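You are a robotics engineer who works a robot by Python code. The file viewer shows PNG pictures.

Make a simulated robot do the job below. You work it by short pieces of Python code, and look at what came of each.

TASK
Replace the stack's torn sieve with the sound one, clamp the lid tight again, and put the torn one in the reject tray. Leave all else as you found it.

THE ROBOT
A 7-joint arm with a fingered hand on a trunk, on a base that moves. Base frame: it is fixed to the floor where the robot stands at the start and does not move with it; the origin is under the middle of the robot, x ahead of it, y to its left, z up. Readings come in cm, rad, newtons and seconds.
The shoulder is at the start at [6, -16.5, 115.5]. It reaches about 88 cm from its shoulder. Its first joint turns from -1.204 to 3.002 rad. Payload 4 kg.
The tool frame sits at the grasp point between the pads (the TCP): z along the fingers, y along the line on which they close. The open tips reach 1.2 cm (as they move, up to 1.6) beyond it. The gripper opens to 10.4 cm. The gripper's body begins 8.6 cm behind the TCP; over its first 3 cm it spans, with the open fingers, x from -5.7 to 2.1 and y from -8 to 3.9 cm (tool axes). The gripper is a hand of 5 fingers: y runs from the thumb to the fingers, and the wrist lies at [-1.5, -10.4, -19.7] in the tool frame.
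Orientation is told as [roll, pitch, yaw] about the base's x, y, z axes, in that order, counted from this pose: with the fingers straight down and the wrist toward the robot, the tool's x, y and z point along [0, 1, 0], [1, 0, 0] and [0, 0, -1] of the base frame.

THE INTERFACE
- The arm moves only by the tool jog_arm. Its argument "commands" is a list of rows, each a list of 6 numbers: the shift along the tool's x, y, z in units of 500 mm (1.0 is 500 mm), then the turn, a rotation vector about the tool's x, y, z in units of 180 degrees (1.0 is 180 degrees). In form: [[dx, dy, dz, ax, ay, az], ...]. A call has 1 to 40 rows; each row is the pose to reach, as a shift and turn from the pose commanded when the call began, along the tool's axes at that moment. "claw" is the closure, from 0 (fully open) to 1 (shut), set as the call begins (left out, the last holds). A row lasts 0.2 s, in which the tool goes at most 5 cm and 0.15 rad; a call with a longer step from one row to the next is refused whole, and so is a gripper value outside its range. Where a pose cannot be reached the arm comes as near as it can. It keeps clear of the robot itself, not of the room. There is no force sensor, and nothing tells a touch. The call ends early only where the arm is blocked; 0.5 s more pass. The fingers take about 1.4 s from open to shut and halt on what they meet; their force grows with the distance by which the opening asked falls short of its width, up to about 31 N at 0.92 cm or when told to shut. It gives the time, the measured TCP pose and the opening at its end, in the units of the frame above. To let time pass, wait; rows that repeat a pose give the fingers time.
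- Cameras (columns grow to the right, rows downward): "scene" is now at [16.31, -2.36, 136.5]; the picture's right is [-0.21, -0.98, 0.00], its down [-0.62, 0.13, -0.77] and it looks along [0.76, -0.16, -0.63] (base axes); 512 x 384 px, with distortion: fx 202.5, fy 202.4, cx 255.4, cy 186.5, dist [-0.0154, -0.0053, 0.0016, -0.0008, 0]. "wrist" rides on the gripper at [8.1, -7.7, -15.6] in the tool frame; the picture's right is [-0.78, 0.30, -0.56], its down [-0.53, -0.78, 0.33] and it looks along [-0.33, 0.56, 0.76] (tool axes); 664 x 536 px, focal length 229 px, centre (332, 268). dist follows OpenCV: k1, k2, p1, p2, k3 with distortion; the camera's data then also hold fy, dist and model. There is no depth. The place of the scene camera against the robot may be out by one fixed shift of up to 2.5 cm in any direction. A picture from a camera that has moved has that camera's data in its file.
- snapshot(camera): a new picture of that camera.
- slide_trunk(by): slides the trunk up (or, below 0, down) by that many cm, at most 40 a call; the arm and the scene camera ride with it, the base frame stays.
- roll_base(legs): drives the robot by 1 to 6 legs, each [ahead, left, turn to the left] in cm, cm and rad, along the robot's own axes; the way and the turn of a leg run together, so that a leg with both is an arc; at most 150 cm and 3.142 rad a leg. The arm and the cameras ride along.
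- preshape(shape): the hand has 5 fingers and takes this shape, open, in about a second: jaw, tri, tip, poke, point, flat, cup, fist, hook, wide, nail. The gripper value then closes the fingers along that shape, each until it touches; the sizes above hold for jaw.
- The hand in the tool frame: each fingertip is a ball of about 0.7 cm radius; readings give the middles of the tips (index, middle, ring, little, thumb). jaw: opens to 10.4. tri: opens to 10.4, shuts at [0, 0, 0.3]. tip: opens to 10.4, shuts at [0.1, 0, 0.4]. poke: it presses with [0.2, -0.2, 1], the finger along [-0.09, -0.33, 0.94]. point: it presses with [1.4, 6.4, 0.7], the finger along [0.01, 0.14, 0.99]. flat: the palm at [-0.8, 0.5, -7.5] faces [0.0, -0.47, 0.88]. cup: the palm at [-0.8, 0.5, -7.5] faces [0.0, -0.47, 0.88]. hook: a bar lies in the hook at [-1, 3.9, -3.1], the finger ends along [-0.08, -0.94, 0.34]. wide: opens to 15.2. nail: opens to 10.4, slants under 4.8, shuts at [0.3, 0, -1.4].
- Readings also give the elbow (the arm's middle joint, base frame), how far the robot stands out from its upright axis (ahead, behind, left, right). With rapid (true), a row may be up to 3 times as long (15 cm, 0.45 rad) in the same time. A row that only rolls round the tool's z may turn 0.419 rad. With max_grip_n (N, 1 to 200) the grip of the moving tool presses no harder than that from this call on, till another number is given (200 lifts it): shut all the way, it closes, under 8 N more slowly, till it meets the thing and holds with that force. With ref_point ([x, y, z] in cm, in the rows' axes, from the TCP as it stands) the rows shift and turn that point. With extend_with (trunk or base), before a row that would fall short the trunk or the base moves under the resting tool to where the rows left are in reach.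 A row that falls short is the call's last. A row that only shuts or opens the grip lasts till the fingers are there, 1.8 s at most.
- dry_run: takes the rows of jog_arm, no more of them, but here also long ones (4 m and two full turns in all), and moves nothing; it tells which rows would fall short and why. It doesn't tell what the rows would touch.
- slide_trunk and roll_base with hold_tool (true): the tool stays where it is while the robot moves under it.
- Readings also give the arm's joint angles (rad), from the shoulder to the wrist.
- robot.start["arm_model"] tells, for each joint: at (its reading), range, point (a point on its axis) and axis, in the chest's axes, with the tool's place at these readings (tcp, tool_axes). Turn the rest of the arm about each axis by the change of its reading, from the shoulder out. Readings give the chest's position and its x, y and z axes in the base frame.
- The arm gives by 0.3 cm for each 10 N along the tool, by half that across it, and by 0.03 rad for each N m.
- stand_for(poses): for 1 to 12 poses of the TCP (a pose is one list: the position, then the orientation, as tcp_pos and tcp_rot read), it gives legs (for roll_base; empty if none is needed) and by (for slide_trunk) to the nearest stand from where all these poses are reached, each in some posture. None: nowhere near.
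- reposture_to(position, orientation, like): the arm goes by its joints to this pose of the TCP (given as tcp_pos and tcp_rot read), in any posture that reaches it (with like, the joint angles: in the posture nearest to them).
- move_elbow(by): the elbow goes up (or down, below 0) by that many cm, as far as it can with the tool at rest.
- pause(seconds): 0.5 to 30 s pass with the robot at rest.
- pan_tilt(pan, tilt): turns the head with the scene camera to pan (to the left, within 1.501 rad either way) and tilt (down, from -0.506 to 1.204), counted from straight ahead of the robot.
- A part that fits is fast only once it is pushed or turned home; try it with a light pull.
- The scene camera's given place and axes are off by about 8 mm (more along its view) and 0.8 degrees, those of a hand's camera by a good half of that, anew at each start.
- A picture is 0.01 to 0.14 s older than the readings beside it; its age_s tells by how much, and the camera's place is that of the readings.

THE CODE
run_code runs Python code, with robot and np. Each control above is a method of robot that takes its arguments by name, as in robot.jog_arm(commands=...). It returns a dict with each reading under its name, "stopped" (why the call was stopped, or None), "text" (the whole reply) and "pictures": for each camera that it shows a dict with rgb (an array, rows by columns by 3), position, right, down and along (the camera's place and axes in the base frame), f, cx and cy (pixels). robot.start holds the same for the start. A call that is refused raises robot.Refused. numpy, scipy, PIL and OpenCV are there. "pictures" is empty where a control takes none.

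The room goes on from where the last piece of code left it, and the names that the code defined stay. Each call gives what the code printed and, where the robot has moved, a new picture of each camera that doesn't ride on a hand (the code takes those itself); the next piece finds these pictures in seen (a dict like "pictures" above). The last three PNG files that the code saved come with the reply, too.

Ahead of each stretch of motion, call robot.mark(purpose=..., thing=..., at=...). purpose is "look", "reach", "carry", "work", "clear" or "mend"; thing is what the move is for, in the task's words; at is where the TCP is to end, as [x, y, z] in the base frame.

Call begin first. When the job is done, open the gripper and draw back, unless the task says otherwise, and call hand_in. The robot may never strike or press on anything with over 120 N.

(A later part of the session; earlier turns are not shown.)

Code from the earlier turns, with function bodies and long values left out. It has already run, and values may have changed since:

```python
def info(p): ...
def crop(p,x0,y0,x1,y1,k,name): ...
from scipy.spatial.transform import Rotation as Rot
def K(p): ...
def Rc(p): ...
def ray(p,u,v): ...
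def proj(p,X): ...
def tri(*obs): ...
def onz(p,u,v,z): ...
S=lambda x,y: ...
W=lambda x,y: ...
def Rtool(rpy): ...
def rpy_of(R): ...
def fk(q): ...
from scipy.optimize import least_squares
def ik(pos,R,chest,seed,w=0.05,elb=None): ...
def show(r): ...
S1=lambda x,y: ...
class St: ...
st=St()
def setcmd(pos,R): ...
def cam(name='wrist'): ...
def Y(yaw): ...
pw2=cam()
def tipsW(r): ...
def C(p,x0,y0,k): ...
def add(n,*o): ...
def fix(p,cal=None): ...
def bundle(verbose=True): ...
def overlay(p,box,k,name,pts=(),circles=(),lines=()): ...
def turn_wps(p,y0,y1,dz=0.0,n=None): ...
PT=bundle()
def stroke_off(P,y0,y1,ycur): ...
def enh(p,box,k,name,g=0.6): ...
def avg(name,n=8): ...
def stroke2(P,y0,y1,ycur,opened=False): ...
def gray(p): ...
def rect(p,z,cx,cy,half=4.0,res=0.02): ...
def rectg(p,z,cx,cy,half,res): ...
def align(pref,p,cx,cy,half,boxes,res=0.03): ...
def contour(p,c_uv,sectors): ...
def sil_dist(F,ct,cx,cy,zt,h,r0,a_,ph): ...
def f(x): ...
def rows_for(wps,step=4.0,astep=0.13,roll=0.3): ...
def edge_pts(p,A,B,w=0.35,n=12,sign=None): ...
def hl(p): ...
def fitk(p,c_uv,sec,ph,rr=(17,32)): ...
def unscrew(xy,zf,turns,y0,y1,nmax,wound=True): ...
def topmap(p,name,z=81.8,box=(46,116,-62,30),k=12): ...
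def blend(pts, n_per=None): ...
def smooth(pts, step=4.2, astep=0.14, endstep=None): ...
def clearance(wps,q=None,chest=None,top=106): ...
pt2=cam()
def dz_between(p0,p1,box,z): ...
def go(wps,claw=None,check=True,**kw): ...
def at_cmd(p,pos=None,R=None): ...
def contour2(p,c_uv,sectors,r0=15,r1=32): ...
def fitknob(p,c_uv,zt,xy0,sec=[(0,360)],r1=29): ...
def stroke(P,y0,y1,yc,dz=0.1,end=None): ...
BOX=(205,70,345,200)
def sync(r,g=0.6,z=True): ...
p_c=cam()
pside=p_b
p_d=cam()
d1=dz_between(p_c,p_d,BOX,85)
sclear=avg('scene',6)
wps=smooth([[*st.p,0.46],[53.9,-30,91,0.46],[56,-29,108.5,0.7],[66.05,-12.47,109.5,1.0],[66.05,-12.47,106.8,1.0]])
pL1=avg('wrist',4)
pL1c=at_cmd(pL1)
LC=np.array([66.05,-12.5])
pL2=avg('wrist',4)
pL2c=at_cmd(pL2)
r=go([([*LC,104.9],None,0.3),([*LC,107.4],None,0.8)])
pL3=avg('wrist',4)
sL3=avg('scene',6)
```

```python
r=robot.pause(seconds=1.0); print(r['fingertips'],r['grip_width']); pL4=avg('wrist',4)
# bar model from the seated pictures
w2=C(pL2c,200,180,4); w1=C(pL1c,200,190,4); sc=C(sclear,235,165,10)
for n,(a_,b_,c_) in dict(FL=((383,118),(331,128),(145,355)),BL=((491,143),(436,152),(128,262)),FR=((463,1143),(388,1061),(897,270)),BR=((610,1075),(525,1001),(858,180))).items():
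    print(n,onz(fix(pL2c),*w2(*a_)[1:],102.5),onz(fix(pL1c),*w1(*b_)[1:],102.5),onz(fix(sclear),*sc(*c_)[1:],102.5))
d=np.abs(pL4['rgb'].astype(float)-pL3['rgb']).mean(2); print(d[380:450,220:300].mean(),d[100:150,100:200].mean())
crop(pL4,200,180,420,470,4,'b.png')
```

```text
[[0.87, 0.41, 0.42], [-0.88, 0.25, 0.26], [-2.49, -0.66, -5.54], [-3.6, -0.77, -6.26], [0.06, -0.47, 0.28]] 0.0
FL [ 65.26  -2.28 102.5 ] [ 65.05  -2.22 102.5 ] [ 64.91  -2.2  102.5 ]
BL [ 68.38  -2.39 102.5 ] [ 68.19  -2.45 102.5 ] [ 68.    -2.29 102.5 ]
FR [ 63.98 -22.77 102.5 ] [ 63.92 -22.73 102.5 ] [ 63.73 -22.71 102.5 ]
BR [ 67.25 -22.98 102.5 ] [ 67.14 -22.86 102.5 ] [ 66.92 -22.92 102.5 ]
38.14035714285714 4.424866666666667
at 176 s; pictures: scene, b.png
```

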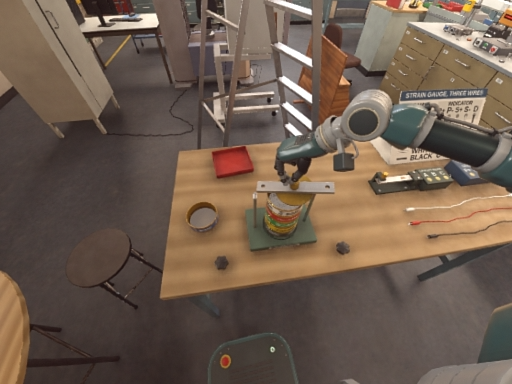

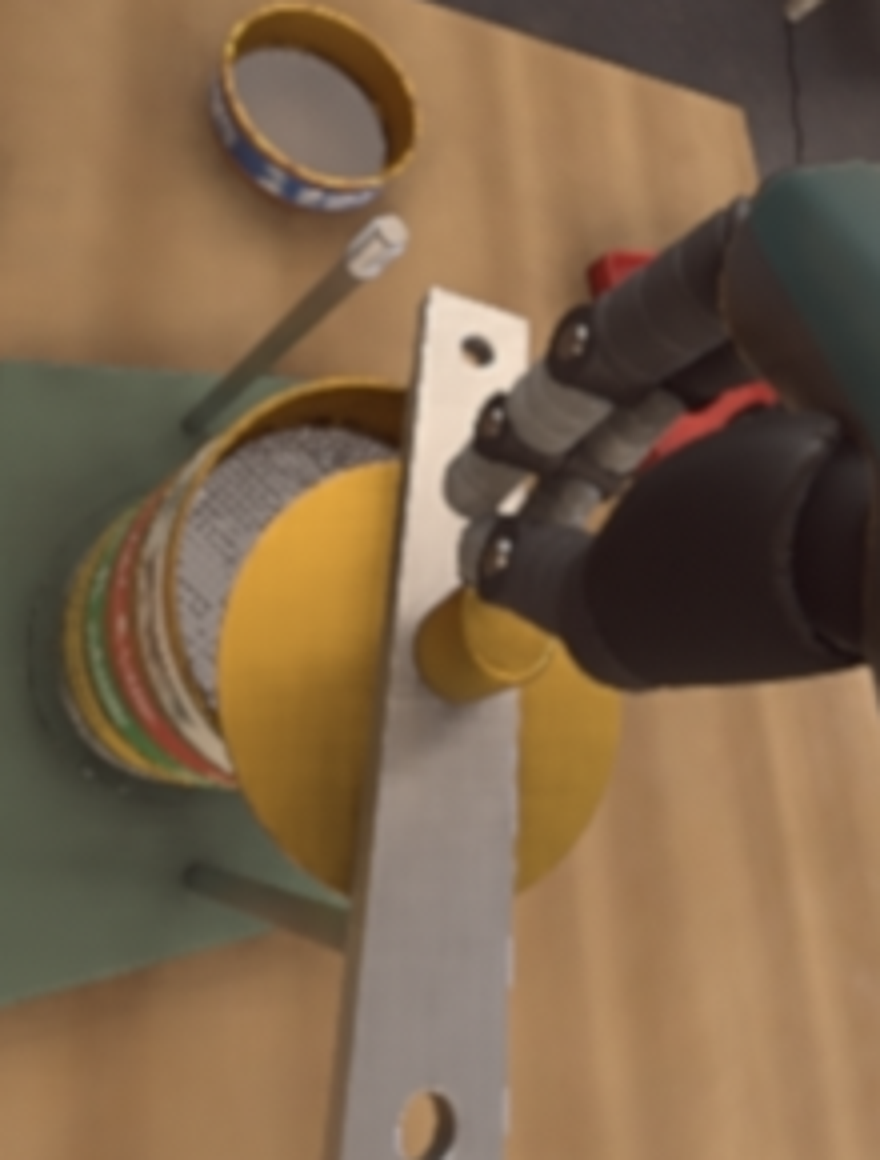

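```python
sL4=avg('scene',8); pL4c=at_cmd(pL4)
crop(pL4,230,230,390,536,3.5,'a.png'); enh(sL4,(240,155,345,230),10,'b.png',1)
```

```text
at 176 s; pictures: a.png, b.png
```

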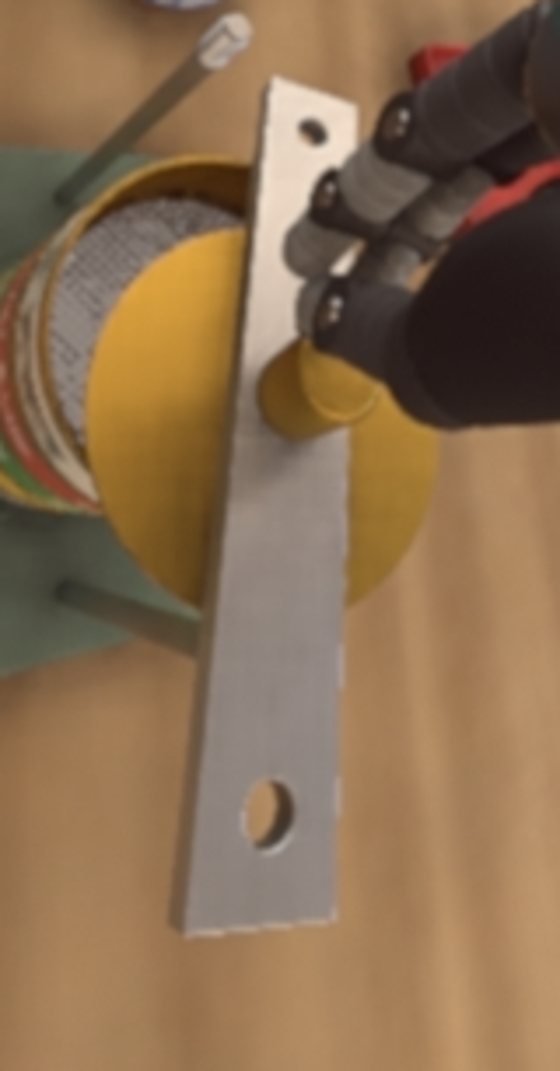

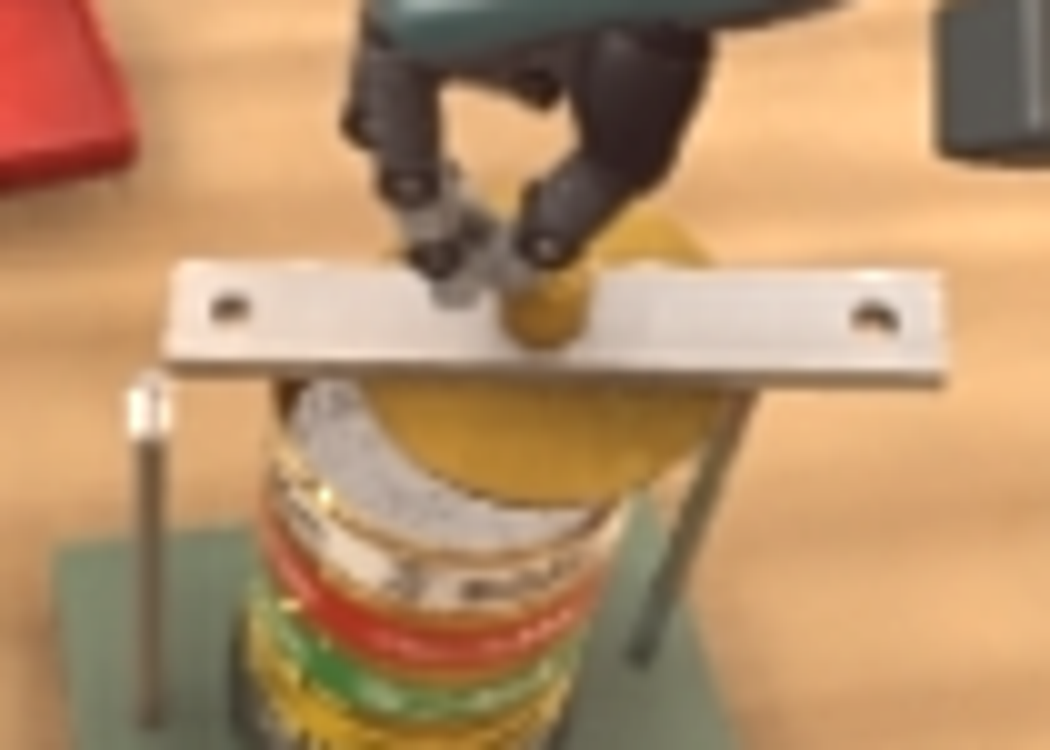

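```python
BARM=dict(FL=[-1.58,10.27,0],BL=[1.58,10.27,0],FR=[-1.6,-10.27,0],BR=[1.6,-10.27,0],HL=[0,8.45,0],HR=[0,-8.45,0],TOP=[0,0,2.5],C=[0,0,0])
def fitbar(obs,x0,prior=None):
    Fs={}
    for n,(p,u,v),sg in obs: Fs[id(p)]=fix(p)
    def f(x):
        R=Rot.from_rotvec(x[3:]).as_matrix(); res=[(proj(Fs[id(p)],x[:3]+R@BARM[n])[0]-[u,v])/sg for n,(p,u,v),sg in obs]
        if prior is not None: res.append((x-np.array(x0))/np.array(prior))
        return np.concatenate(res)
    s_=least_squares(f,np.array(x0,float)); sd=np.sqrt(np.diag(np.linalg.inv(s_.jac.T@s_.jac)))
    print('pos',s_.x[:3],'rot deg',np.degrees(s_.x[3:]),'sd',sd[:3],np.degrees(sd[3:]),'res',np.abs(s_.fun).max().round(1))
    return s_.x
w=C(pL4c,230,230,3.5); s_=C(sL4,240,155,10)
obs=[('FL',w(274,76),.5),('BL',w(358,106),.5),('FR',w(186,936),.5),('BR',w(336,920),.5),('HL',w(312,131),.5),('HR',w(268,814),.5),
     ('FL',s_(165,362),.7),('BL',s_(180,260),.7),('FR',s_(946,372),.7),('BR',s_(940,270),.7),('HL',s_(229,308),.7),('HR',s_(874,320),.7)]
xl=fitbar(obs,[66,-15,103,0,0,-0.15]); xl2=fitbar(obs[:6],[66,-15,103,0,0,-0.15])
Rl=Rot.from_rotvec(xl[3:]).as_matrix(); print('top',xl[:3]+Rl@[0,0,2.5],'grip',xl[:3]+Rl@[0,0,1.5]); print(proj(fix(pL4c),xl[:3]+Rl@[0,0,2.5]),w(342,378)[1:])
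obs=[('FL',w2(383,118),.5),('BL',w2(491,143),.5),('FR',w2(463,1143),.5),('BR',w2(610,1075),.5),('TOP',w2(542,520),.5)]
xseat=fitbar(obs,[66,-12.5,102.5,0,0,0])
```

```text
pos [ 66.7  -14.98 103.29] rot deg [ -7.99  -5.28 -17.71] sd [0.03 0.06 0.07] [0.66 1.54 0.41] res 2.3
pos [ 66.71 -15.02 103.26] rot deg [ -7.55  -5.55 -17.5 ] sd [0.03 0.07 0.07] [0.74 1.63 0.45] res 2.5
top [ 66.52 -14.6  105.76] grip [ 66.59 -14.75 104.77]
[[326.25 337.48]] (327.2142857142857, 337.5)
pos [ 66.2  -12.64 102.51] rot deg [ 0.28 -2.17 -3.14] sd [0.03 0.03 0.04] [0.3  0.85 0.2 ] res 1.3
at 176 s; pictures: none, as the robot has not moved
```

```python
Rl=Rot.from_rotvec(np.radians([-7.9,-4.3,-17.6])).as_matrix(); Rz0=Rot.from_euler('z',np.radians(-3.2)).as_matrix()
ax=Rl[:,2]; G=np.array([66.55,-14.68,104.77])+0.1*ax; Rh=Rl@Rz0.T@Y(1.0)
robot.mark(purpose='mend',thing='lid',at=G.tolist())
go([(st.p+[0,-0.4,1.0],None),(G+3.3*ax,Rh,0.8)],claw=0.55,check=False,max_grip_n=10)
r=go([(G,Rh,1.0)],check=False); pg1=at_cmd(avg('wrist',3)); rg1=r
overlay(pg1,(230,220,400,400),5,'a.png',pts=list(tipsW(r))+[G,G+0.9*ax])
```

```text
t 177.8 tcp [66.21, -14.23, 108.18] [-0.145, 0.059, 0.742] err [-0.16 -0.05  0.05] w 4.51 q [1.532, 1.283, -1.525, 2.217, 1.306, -1.038, 0.211] elb [37.58, -43.45, 128.47]
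t 179.0 tcp [66.35, -14.63, 105.01] [-0.145, 0.062, 0.739] err [-0.19  0.04  0.14] w 4.51 q [1.461, 1.286, -1.557, 2.201, 1.229, -0.967, 0.211] elb [37.47, -43.62, 127.38]
at 179 s; pictures: scene, a.png
```

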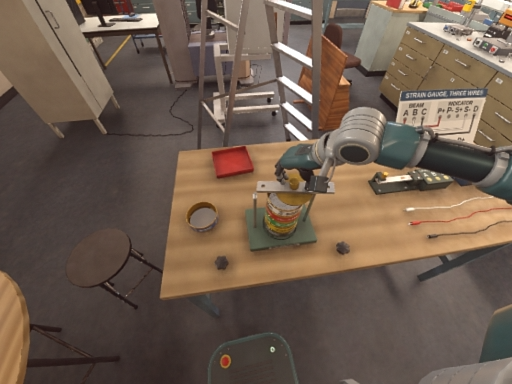

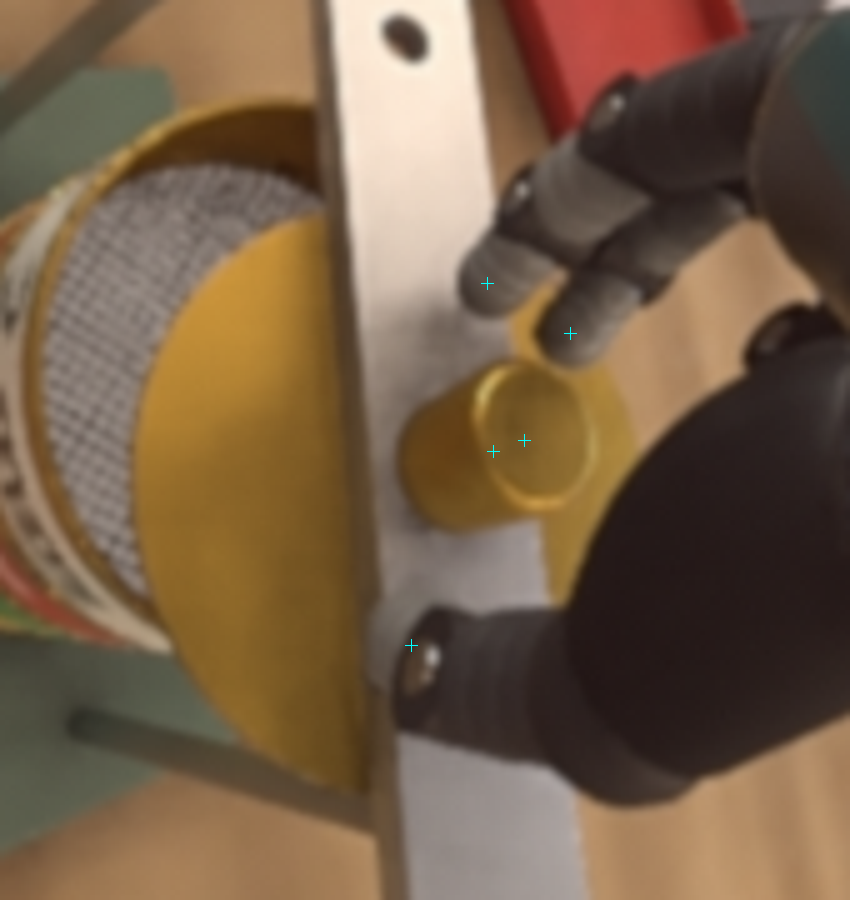

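```python
sync(rg1,0.9)
go([(G,Rh)],check=False,quiet=True)
r=go([(G,Rh)],claw=1.0,max_grip_n=10); print(r['fingertips']); pg2=at_cmd(avg('wrist',3))
r=go([(G+[0,0,0.9],Rh,0.3)],check=False); print(r['fingertips']); pg3=at_cmd(avg('wrist',3))
crop(pg2,200,180,420,470,3.5,'a.png'); crop(pg3,200,180,420,470,3.5,'b.png')
```

```text
t 181.1 tcp [66.64, -14.63, 104.78] [-0.143, 0.06, 0.739] err [ 0.1   0.04 -0.09] w 1.52 q [1.457, 1.285, -1.559, 2.196, 1.227, -0.963, 0.209] elb [37.54, -43.39, 127.39]
[[0.97, 1.44, 0.49], [-0.9, 1.55, 0.39], [-2.55, -0.74, -5.54], [-3.6, -0.77, -6.26], [0.0, -1.78, 0.34]]
t 182.2 tcp [66.64, -14.73, 105.75] [-0.145, 0.059, 0.74] err [ 0.1  -0.06 -0.02] w 1.39 q [1.473, 1.285, -1.543, 2.196, 1.253, -0.983, 0.201] elb [37.62, -43.63, 127.68]
[[0.97, 1.44, 0.49], [-0.9, 1.55, 0.39], [-2.42, -0.65, -6.49], [-3.57, -0.61, -7.01], [0.06, -1.68, 0.34]]
at 182 s; pictures: scene, a.png, b.png
```

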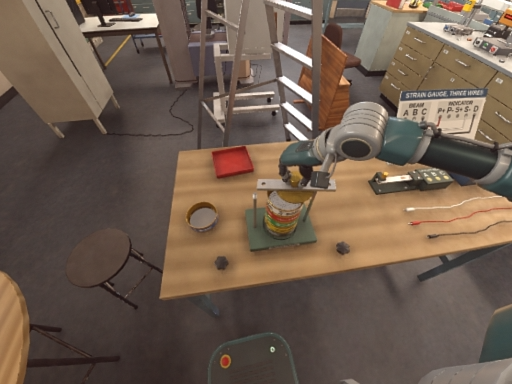

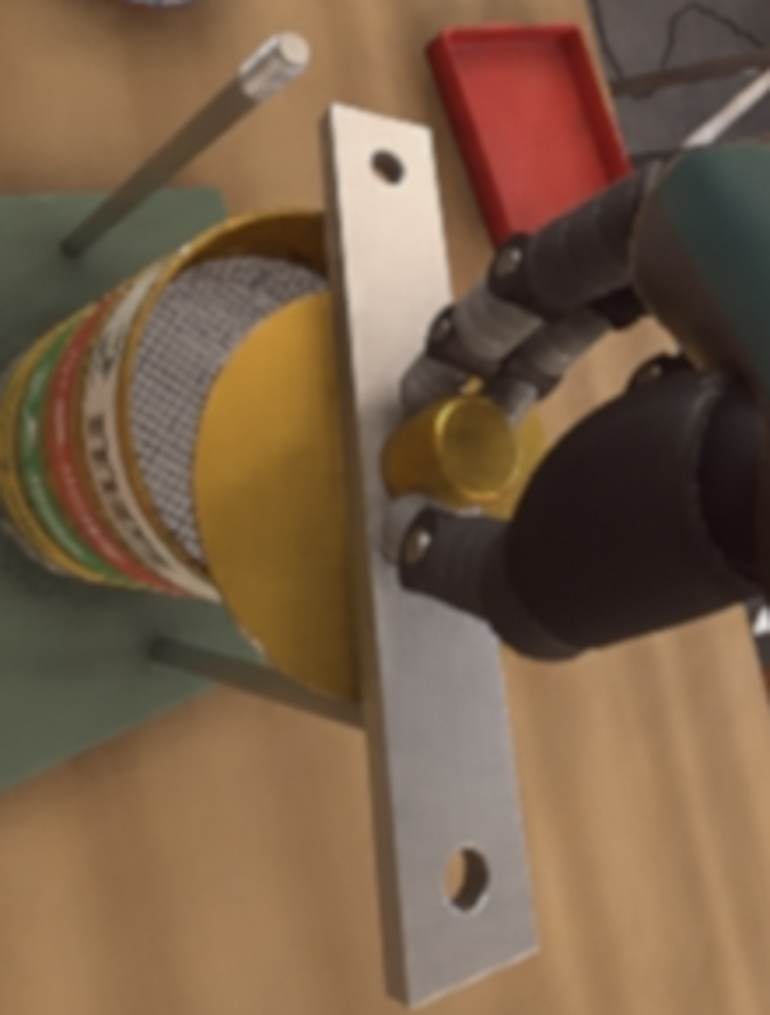

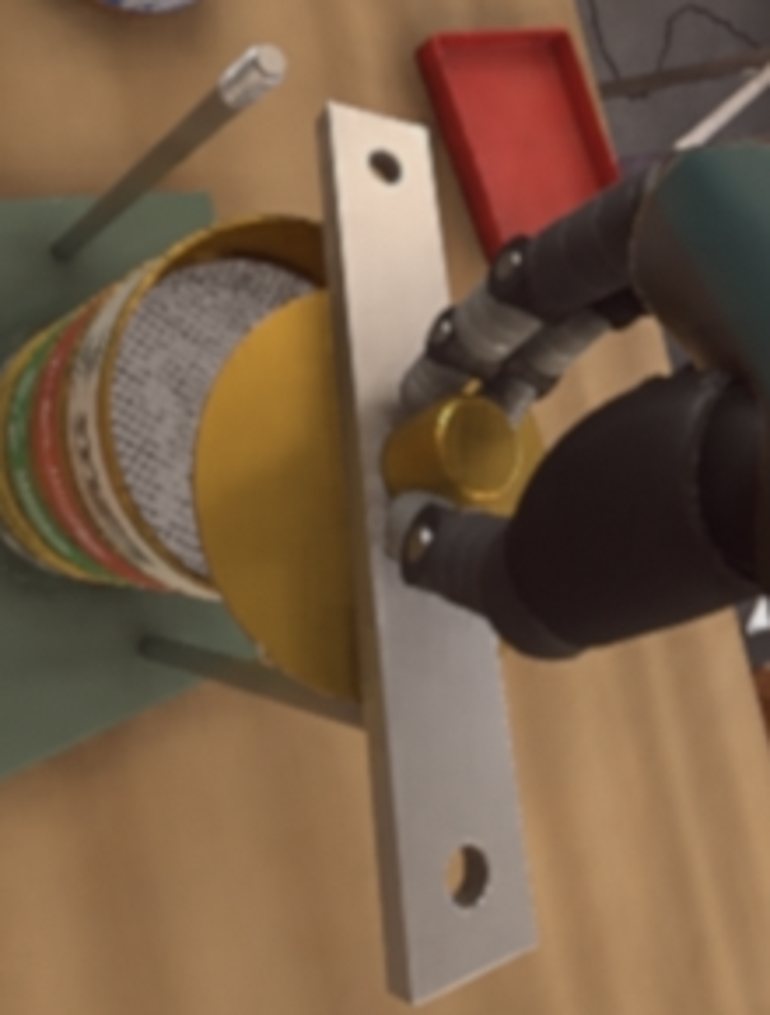

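```python
robot.mark(purpose='carry',thing='lid',at=[75,-36,86])
r=go([(G+[0,0,2.2],Rh,0.8),([66.8,-15.5,109.5],Y(1.0),0.8)],astep=0.07); print(r['fingertips']); sync(r); pg4=at_cmd(avg('wrist',3)); sg4=avg('scene',6)
crop(pg4,200,180,420,470,3.5,'a.png'); enh(sg4,(235,150,345,250),10,'b.png',1)
```

```text
t 184.0 tcp [66.95, -15.59, 109.47] [0.0, -0.004, 0.998] err [ 0.15 -0.09 -0.03] w 1.39 q [1.557, 1.318, -1.527, 2.019, 1.791, -0.983, -0.358] elb [36.35, -43.72, 128.9]
[[0.97, 1.44, 0.49], [-0.9, 1.55, 0.39], [-2.45, -0.41, -6.47], [-3.73, -0.5, -7.13], [0.06, -1.68, 0.34]]
at 184 s; pictures: scene, a.png, b.png
```

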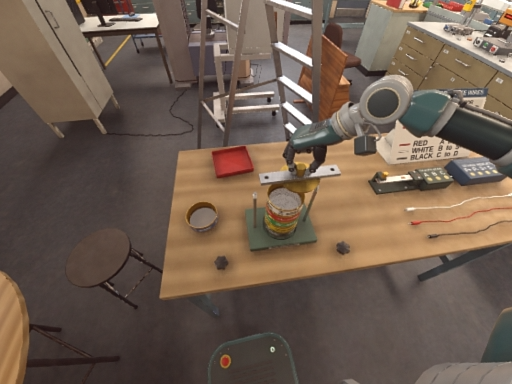

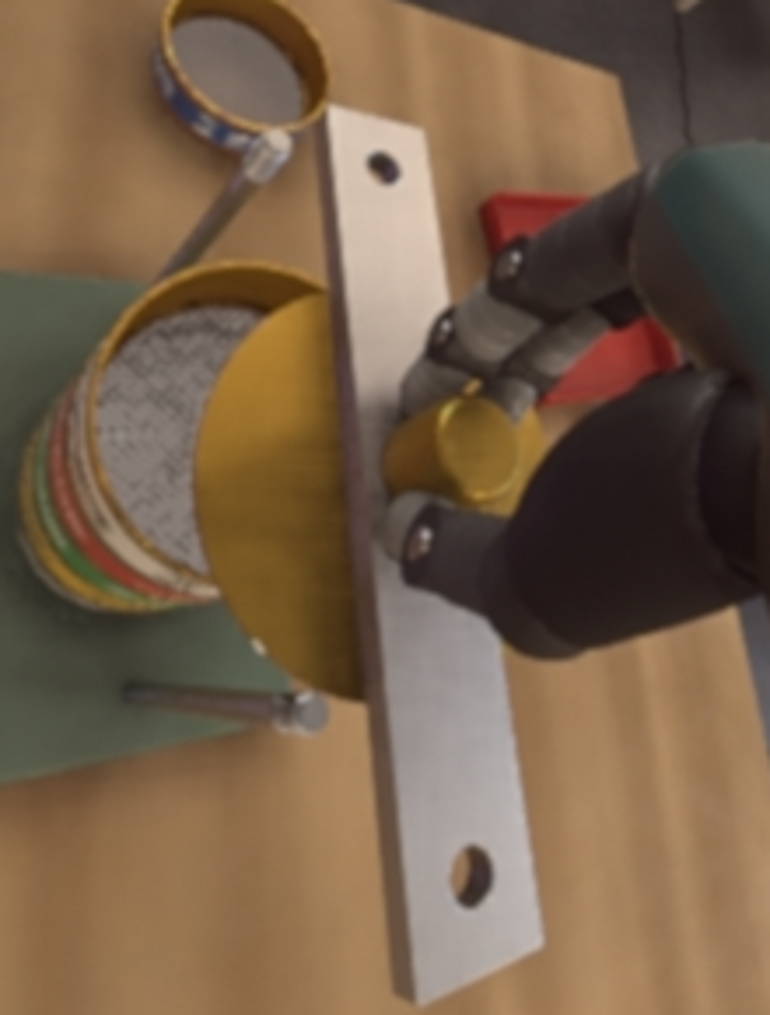

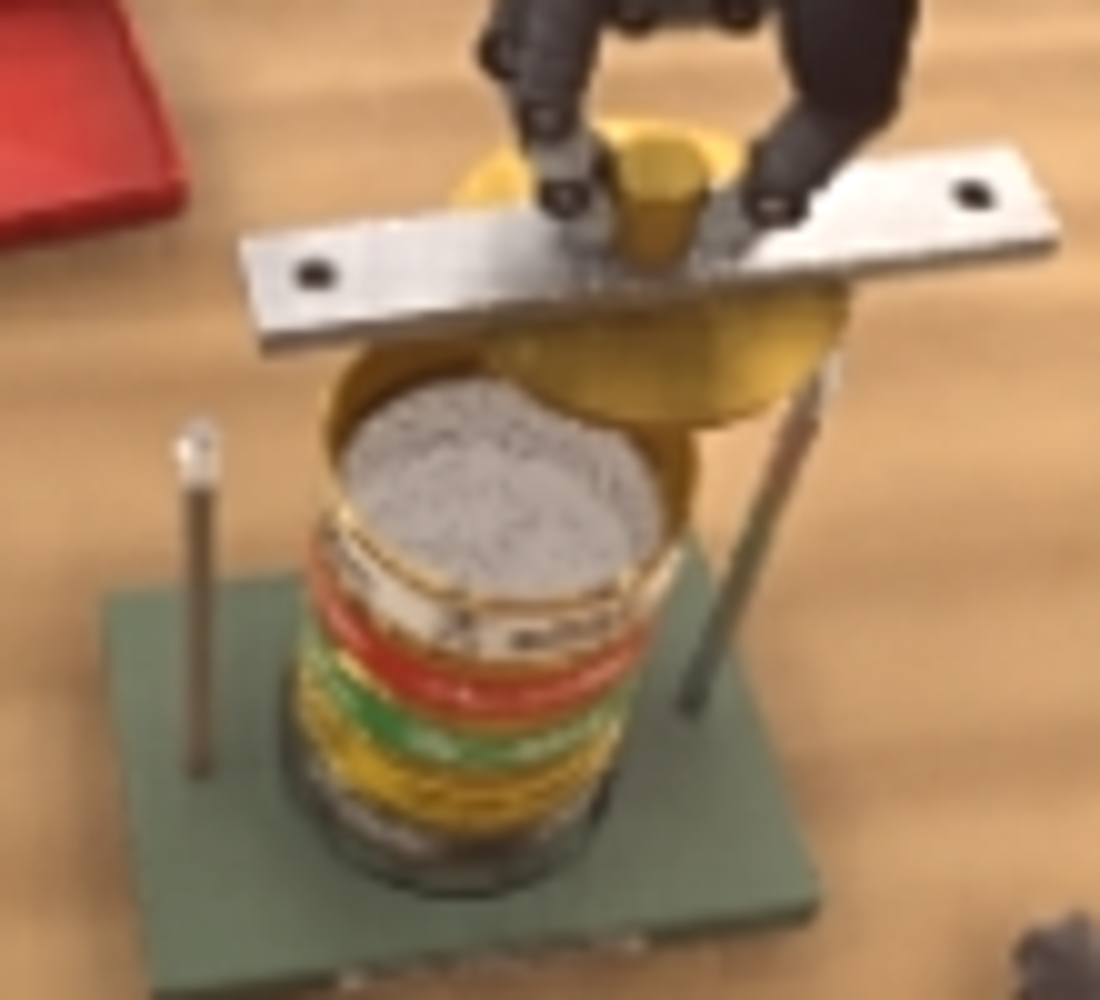

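```python
wps=smooth([[*st.p,1.0],[73,-28,109.5,1.0],[75,-36.5,104,1.0],[75,-36.5,90,1.0]],step=3.0)+[([75,-36.5,87.0],Y(1.0),1.0)]; clearance(wps)
r=go(wps,astep=0.15); sync(r); print(r['fingertips']); p_a=at_cmd(avg('wrist',3)); s_a=avg('scene',4)
overlay(p_a,(0,0,664,536),1.6,'a.png',pts=list(PT.values())); enh(s_a,(290,150,390,250),10,'b.png',1)
```

```text
min axis distance 17.7 at 12 ik err 0.0 joint margin 0.55 end q [ 1.08  1.07 -1.51  0.97  2.32 -0.95 -1.49] elbow [ 42.05 -40.87 120.3 ]
t 188.3 tcp [75.24, -36.52, 87.0] [-0.003, -0.003, 1.007] err [ 0.24 -0.02  0.  ] w 1.38 q [1.089, 1.084, -1.504, 0.99, 2.299, -0.955, -1.484] elb [41.84, -40.55, 120.29]
[[0.91, 1.29, 0.47], [-0.9, 1.55, 0.39], [-2.45, -0.41, -6.47], [-3.73, -0.5, -7.13], [0.06, -1.83, 0.32]]
at 188 s; pictures: scene, a.png, b.png
```

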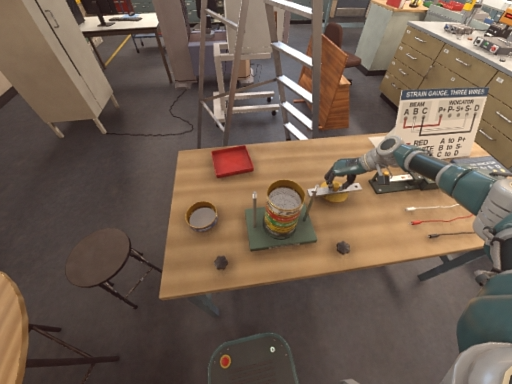

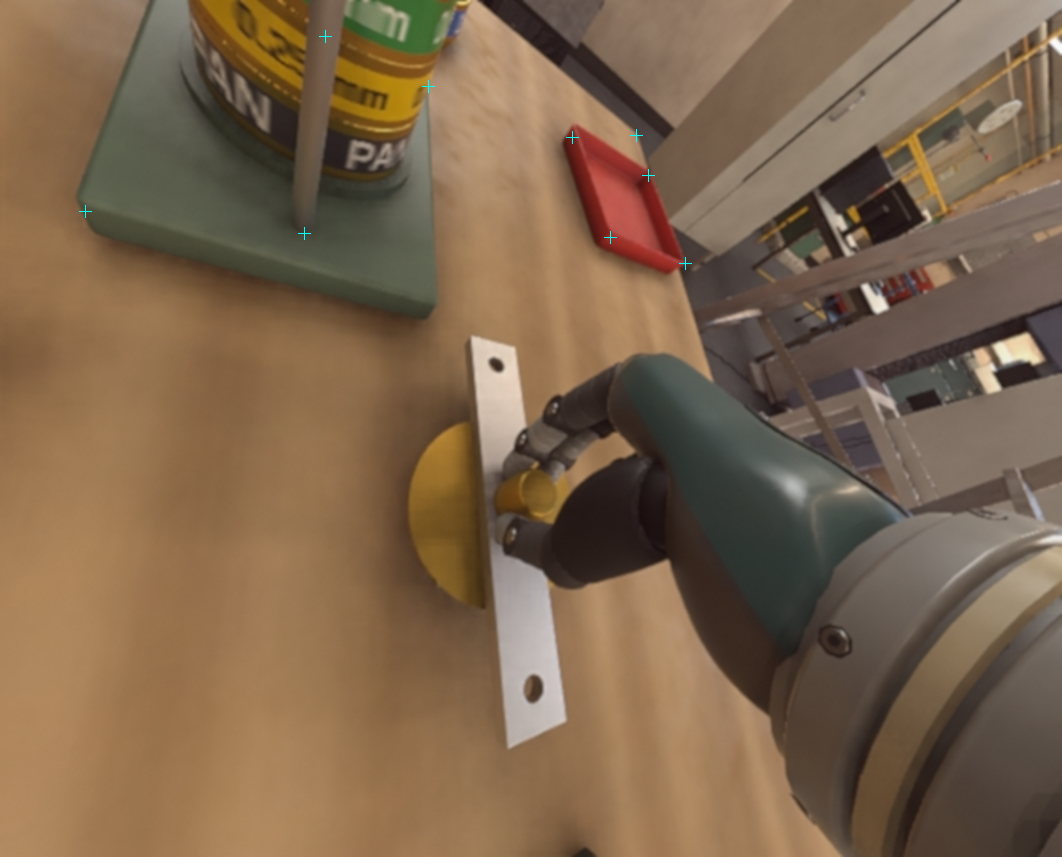

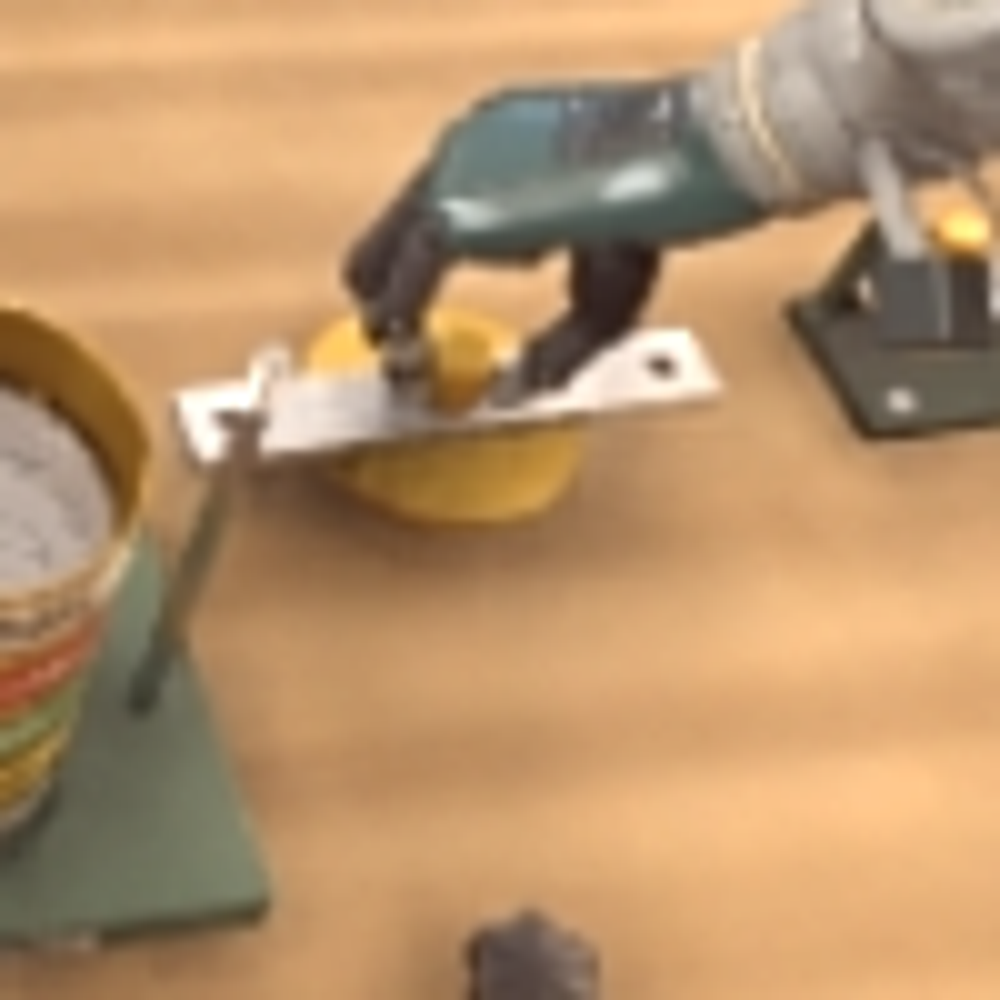

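```python
def lower(xy,z0,zmin,box,zf,step=0.35,R=None):
    p0=cam(); z=st.p[2]; zs=[z0]+list(np.arange(z0-step,zmin-1e-6,-step))
    for z1 in zs:
        r=go([([xy[0],xy[1],z1],R,0.6)],quiet=True,check=False); p1=cam(); d=dz_between(p0,p1,box,zf)
        print('cmd',round(z1,2),'read',r['tcp_pos'],r['tcp_rot'],'moved',d,'of',round(z1-z,2))
        if d>(z1-z)+0.15: return z+d
        p0=p1;z=z1
    return None
zc=lower([75.1,-36.5],86.3,85.2,(120,5,275,125),86); print(zc)
p_b=avg('wrist',3); crop(p_b,200,180,420,470,3.5,'a.png')
```

```text
cmd 86.3 read [75.33, -36.38, 86.26] [-0.003, -0.003, 1.007] moved -0.765 of -0.7
cmd 85.95 read [75.19, -36.47, 85.94] [-0.003, -0.002, 1.007] moved -0.405 of -0.35
cmd 85.6 read [75.24, -36.44, 85.56] [-0.003, -0.003, 1.007] moved -0.443 of -0.35
cmd 85.25 read [75.11, -36.38, 85.44] [-0.004, -0.006, 1.005] moved -0.101 of -0.35
85.49900000000001
at 191 s; pictures: scene, a.png
```

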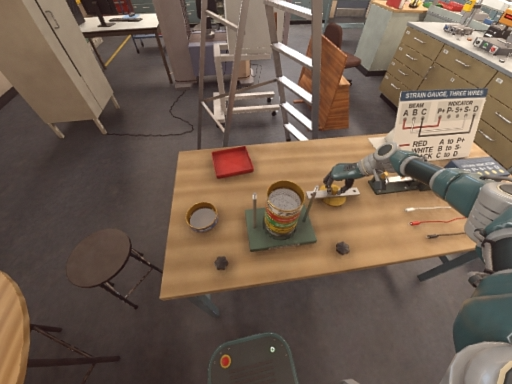

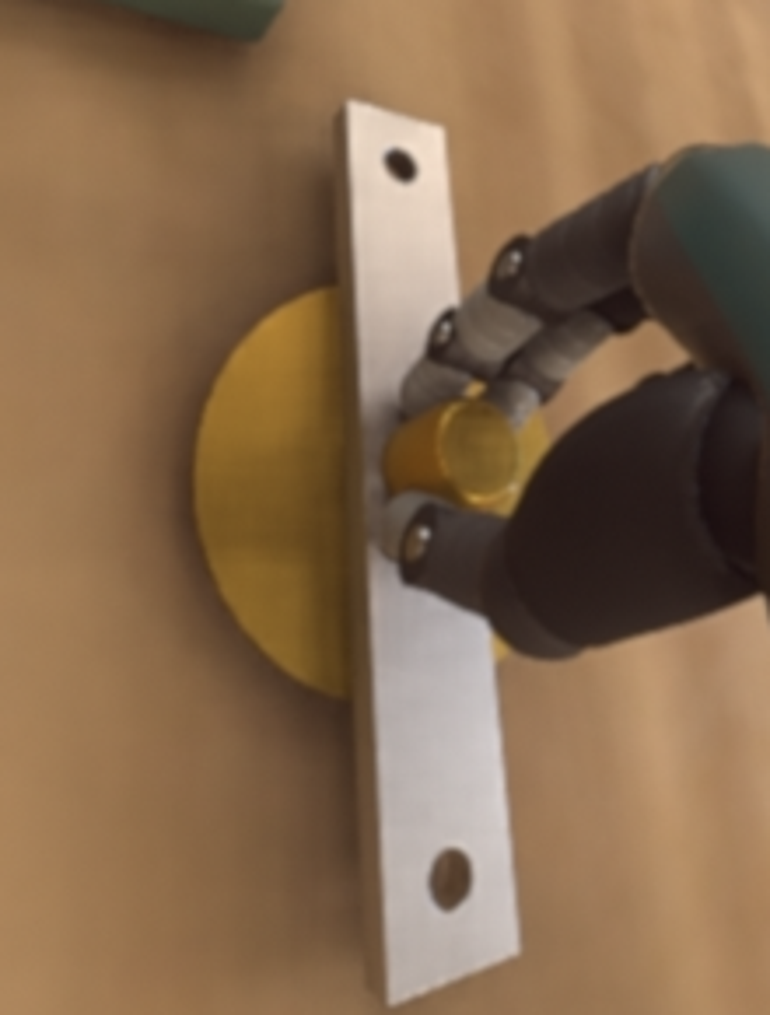

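```python
robot.mark(purpose='clear',thing='lid',at=[75.1,-36.5,91])
setLid=dict(p=np.array([75.1,-36.5,85.5]),yaw=1.0)
go([(setLid['p'],None)]*3,claw=0.5,max_grip_n=200,check=False); pLid=at_cmd(avg('wrist',3)); 
sS=avg('scene',8)
zs=[87.3,90.6,93.9,97.2,100.5]
overlay(pside,(230,0,470,180),4.5,'a.png',circles=[([66.07,-12.5,z],5.25) for z in zs],pts=[PT['bFR'],PT['pR']])
overlay(pg4,(195,240,310,370),8,'b.png',circles=[([66.07,-12.5,z],5.25) for z in zs[-1:]])
overlay(sS,(240,170,330,255),11,'c.png',circles=[([66.07,-12.5,z],5.25) for z in zs[-1:]],pts=[PT[k] for k in ('bFR','bFL','bBL','pL','pR')])
```

```text
t 191.9 tcp [75.09, -36.35, 85.47] [-0.004, -0.001, 1.006] err [-0.01  0.15 -0.03] w 3.56 q [1.051, 1.056, -1.499, 0.944, 2.325, -0.942, -1.527] elb [42.18, -40.18, 119.94]
at 192 s; pictures: scene, a.png, b.png, c.png
```

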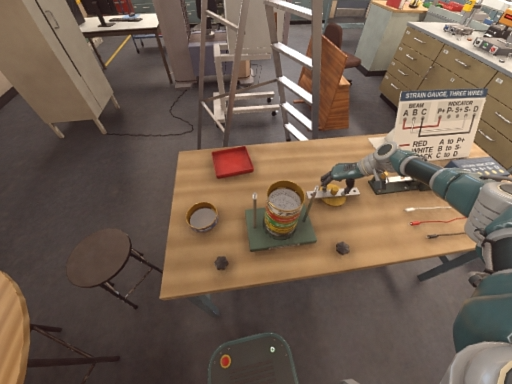

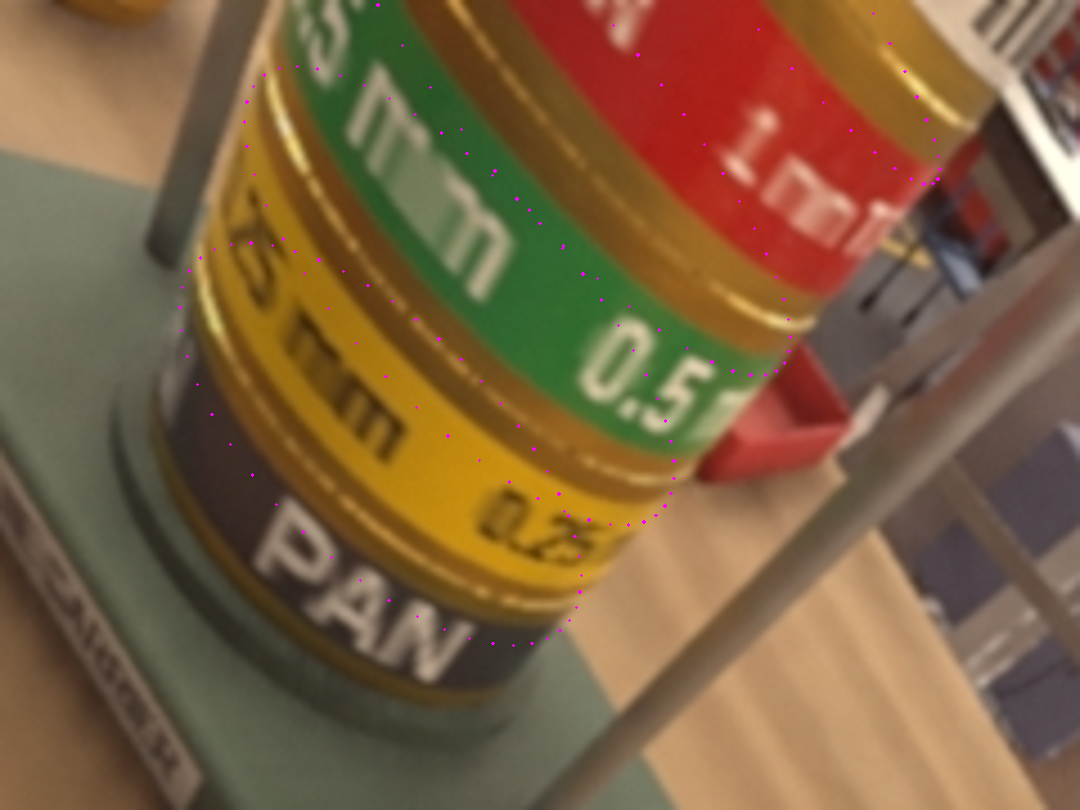

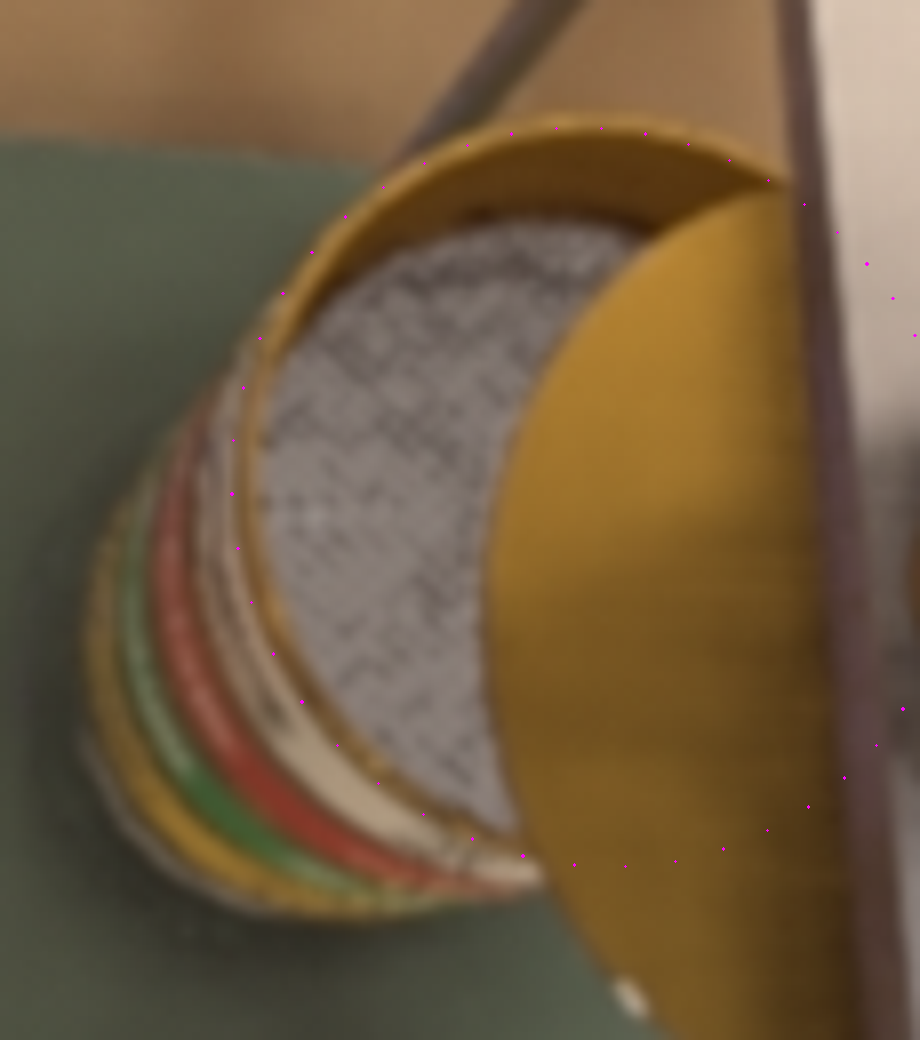

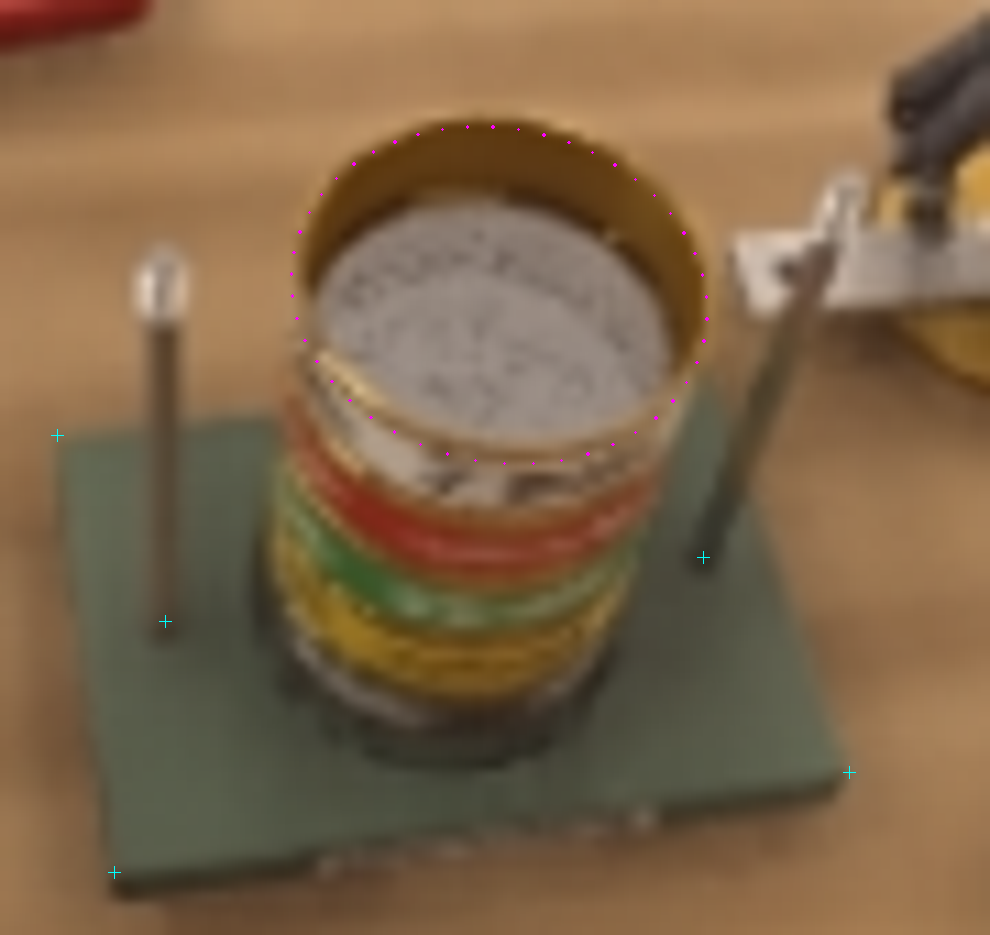

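```python
def oncyl(p,u,v,c,rad):
    o,d=ray(fix(p),u,v); a_=d[:2]@d[:2]; b_=2*d[:2]@(o[:2]-c); c_=(o[:2]-c)@(o[:2]-c)-rad**2
    return o+d*(-b_-np.sqrt(max(b_*b_-4*a_*c_,0)))/2/a_
sd_=C(pside,230,0,4.5)
for L in ([(205,300),(330,478),(450,585),(520,607)],[(285,130),(380,275),(500,405),(620,480)],[(460,5),(580,160),(720,292),(790,327)],[(885,55),(930,105),(965,128)]):
    print([oncyl(*sd_(*l),np.array([66.07,-12.5]),5.2)[2].round(2) for l in L])
def fitcirc(obs,x0,fixz=None,fixr=None):
    rays=[ray(fix(p),u,v) for p,u,v in obs]; O=np.array([r_[0] for r_ in rays]);D=np.array([r_[1] for r_ in rays])
    def f(x):
        z=fixz or x[2]; rad=fixr or x[3]; Pn=O+D*((z-O[:,2])/D[:,2])[:,None]
        return np.r_[np.hypot(Pn[:,0]-x[0],Pn[:,1]-x[1])-rad,1e-4*(x-x0)]
    s_=least_squares(f,np.array(x0,float)); return s_.x,np.abs(s_.fun).max().round(2)
g=C(pg4,195,240,8); s_=C(sS,240,170,11)
top=[g(*l) for l in [(770,178),(680,133),(590,122),(480,140),(380,192),(310,268),(262,375),(245,480),(262,600),(320,712),(410,792),(510,843)]]
tops=[s_(*l) for l in [(490,117),(360,150),(298,265),(325,358),(420,428),(540,450),(660,410),(710,310),(650,175)]]
print(fitcirc(top+tops,[66,-12.5,101,5.1]),fitcirc(top,[66,-12.5,101,5.1],fixz=101.0))
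a_=C(pw2,60,230,8); b_=C(pt2,300,115,8)
sp=[a_(*l) for l in [(145,450),(200,300),(380,180),(560,150),(760,200),(880,300),(912,420),(885,515),(780,620),(600,695),(420,700),(260,640)]]
sp+=[b_(*l) for l in [(330,95),(250,150),(230,270),(290,420),(370,535),(520,662),(660,715),(760,650),(775,540),(660,300),(550,190),(440,118)]]
print(fitcirc(sp,[73.5,14,86,5.1]))
```

```text
[np.float64(88.27), np.float64(88.49), np.float64(88.23), np.float64(88.31)]
[np.float64(91.53), np.float64(91.62), np.float64(91.53), np.float64(91.49)]
[np.float64(94.8), np.float64(94.79), np.float64(94.77), np.float64(94.77)]
[np.float64(97.96), np.float64(97.94), np.float64(97.96)]
(array([ 66.08, -12.57, 100.96,   5.2 ]), np.float64(0.12)) (array([ 66.01, -12.55, 101.  ,   5.15]), np.float64(0.07))
(array([73.99, 12.96, 86.  ,  5.12]), np.float64(0.12))
at 192 s; pictures: none, as the robot has not moved
```

```python
SC=np.array([66.05,-12.53]); YS=-0.055
def tcp_for(c,yaw,off=-0.5): return np.array(c)-(Y(yaw)@[off,0,0])[:2]
g_=tcp_for(SC,YS)
robot.mark(purpose='reach',thing='top sieve',at=[*g_,99.9])
wps=smooth([[*st.p,1.0],[75.1,-36.5,92,1.0],[72,-32,107,0.6],[*g_,107.5,YS],[*g_,105.5,YS]]); clearance(wps,top=104)
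r=go(wps,astep=0.15); sync(r)
r=robot.preshape(shape='wide'); print(r['fingertips'],r['grip_width']); st.r=r
pS1=at_cmd(avg('wrist',3))
overlay(pS1,(200,200,440,440),4.2,'a.png',circles=[([*SC,101.0],5.15)],pts=list(tipsW(r)))
```

```text
min axis distance 17.2 at 2 ik err 0.01 joint margin 0.18 end q [ 1.4   1.14 -1.51  2.33  0.83 -1.37  1.32] elbow [ 42.   -41.99 126.05]
t 195.6 tcp [66.33, -11.91, 105.52] [-0.003, -0.001, -0.053] err [0.25 0.12 0.02] w 5.15 q [1.463, 1.141, -1.583, 2.337, 0.831, -1.346, 1.339] elb [41.89, -41.41, 126.86]
[[0.63, 8.17, -1.42], [-1.16, 8.12, -1.22], [-2.75, 7.54, -1.24], [-4.61, 7.09, -2.98], [-0.2, -8.31, -1.41]] 14.97
at 196 s; pictures: scene, a.png
```

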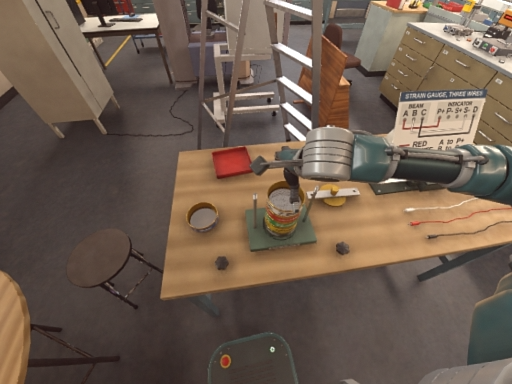

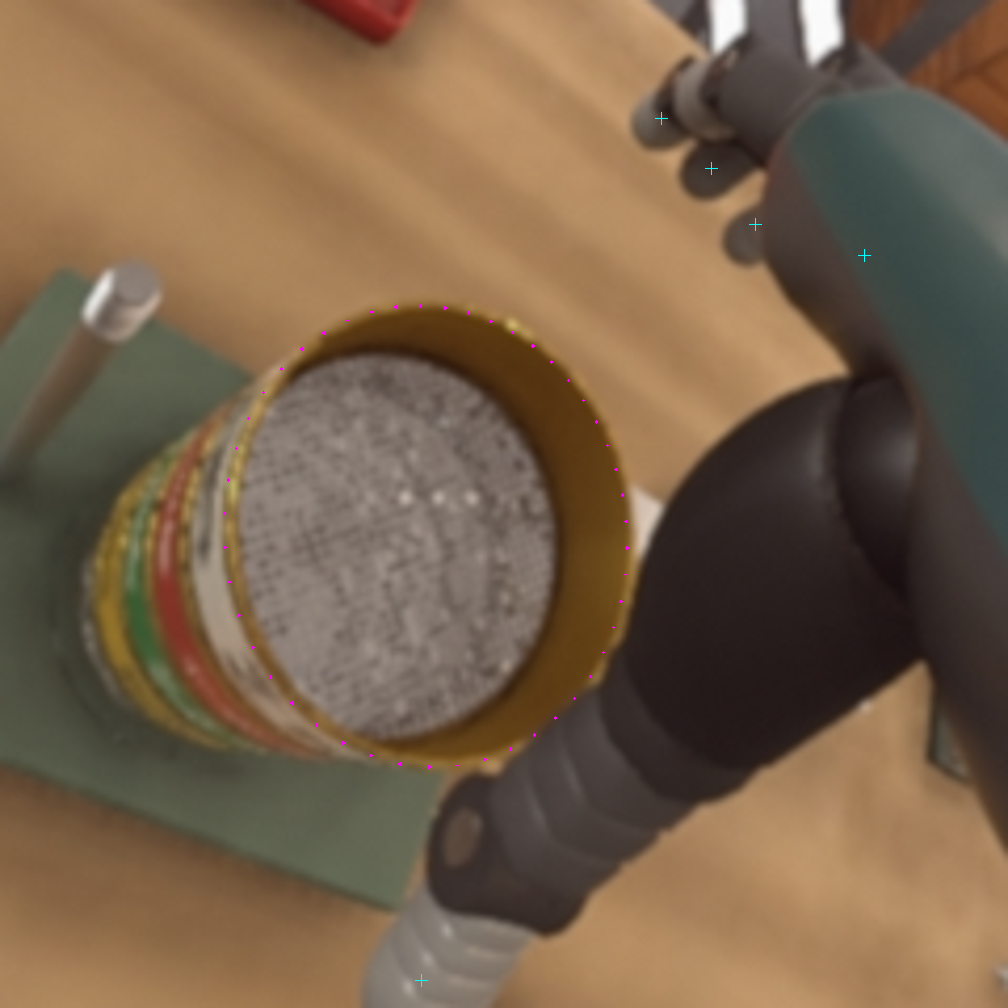

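```python
r=go([([*g_,100.2],Y(YS),1.3)],claw=0.19); print(r['fingertips']); sync(r)
pS2=at_cmd(avg('wrist',3))
overlay(pS2,(200,170,440,440),3.8,'a.png',circles=[([*SC,101.0],5.15)],pts=list(tipsW(r))); print(tipsW(r))
```

```text
t 198.2 tcp [65.98, -11.88, 100.31] [-0.003, -0.001, -0.053] err [-0.1   0.15  0.11] w 12.26 q [1.333, 1.126, -1.635, 2.307, 0.66, -1.276, 1.396] elb [42.12, -41.38, 125.13]
[[0.58, 6.77, -0.37], [-1.06, 6.88, -0.1], [-2.71, 6.92, -0.5], [-4.3, 6.57, -2.58], [-0.01, -6.93, -0.42]]
[[ 72.77 -11.66 100.69]
 [ 72.79 -13.3  100.42]
 [ 72.75 -14.95 100.83]
 [ 72.31 -16.51 102.91]
 [ 59.06 -11.52 100.72]]
at 198 s; pictures: scene, a.png
```

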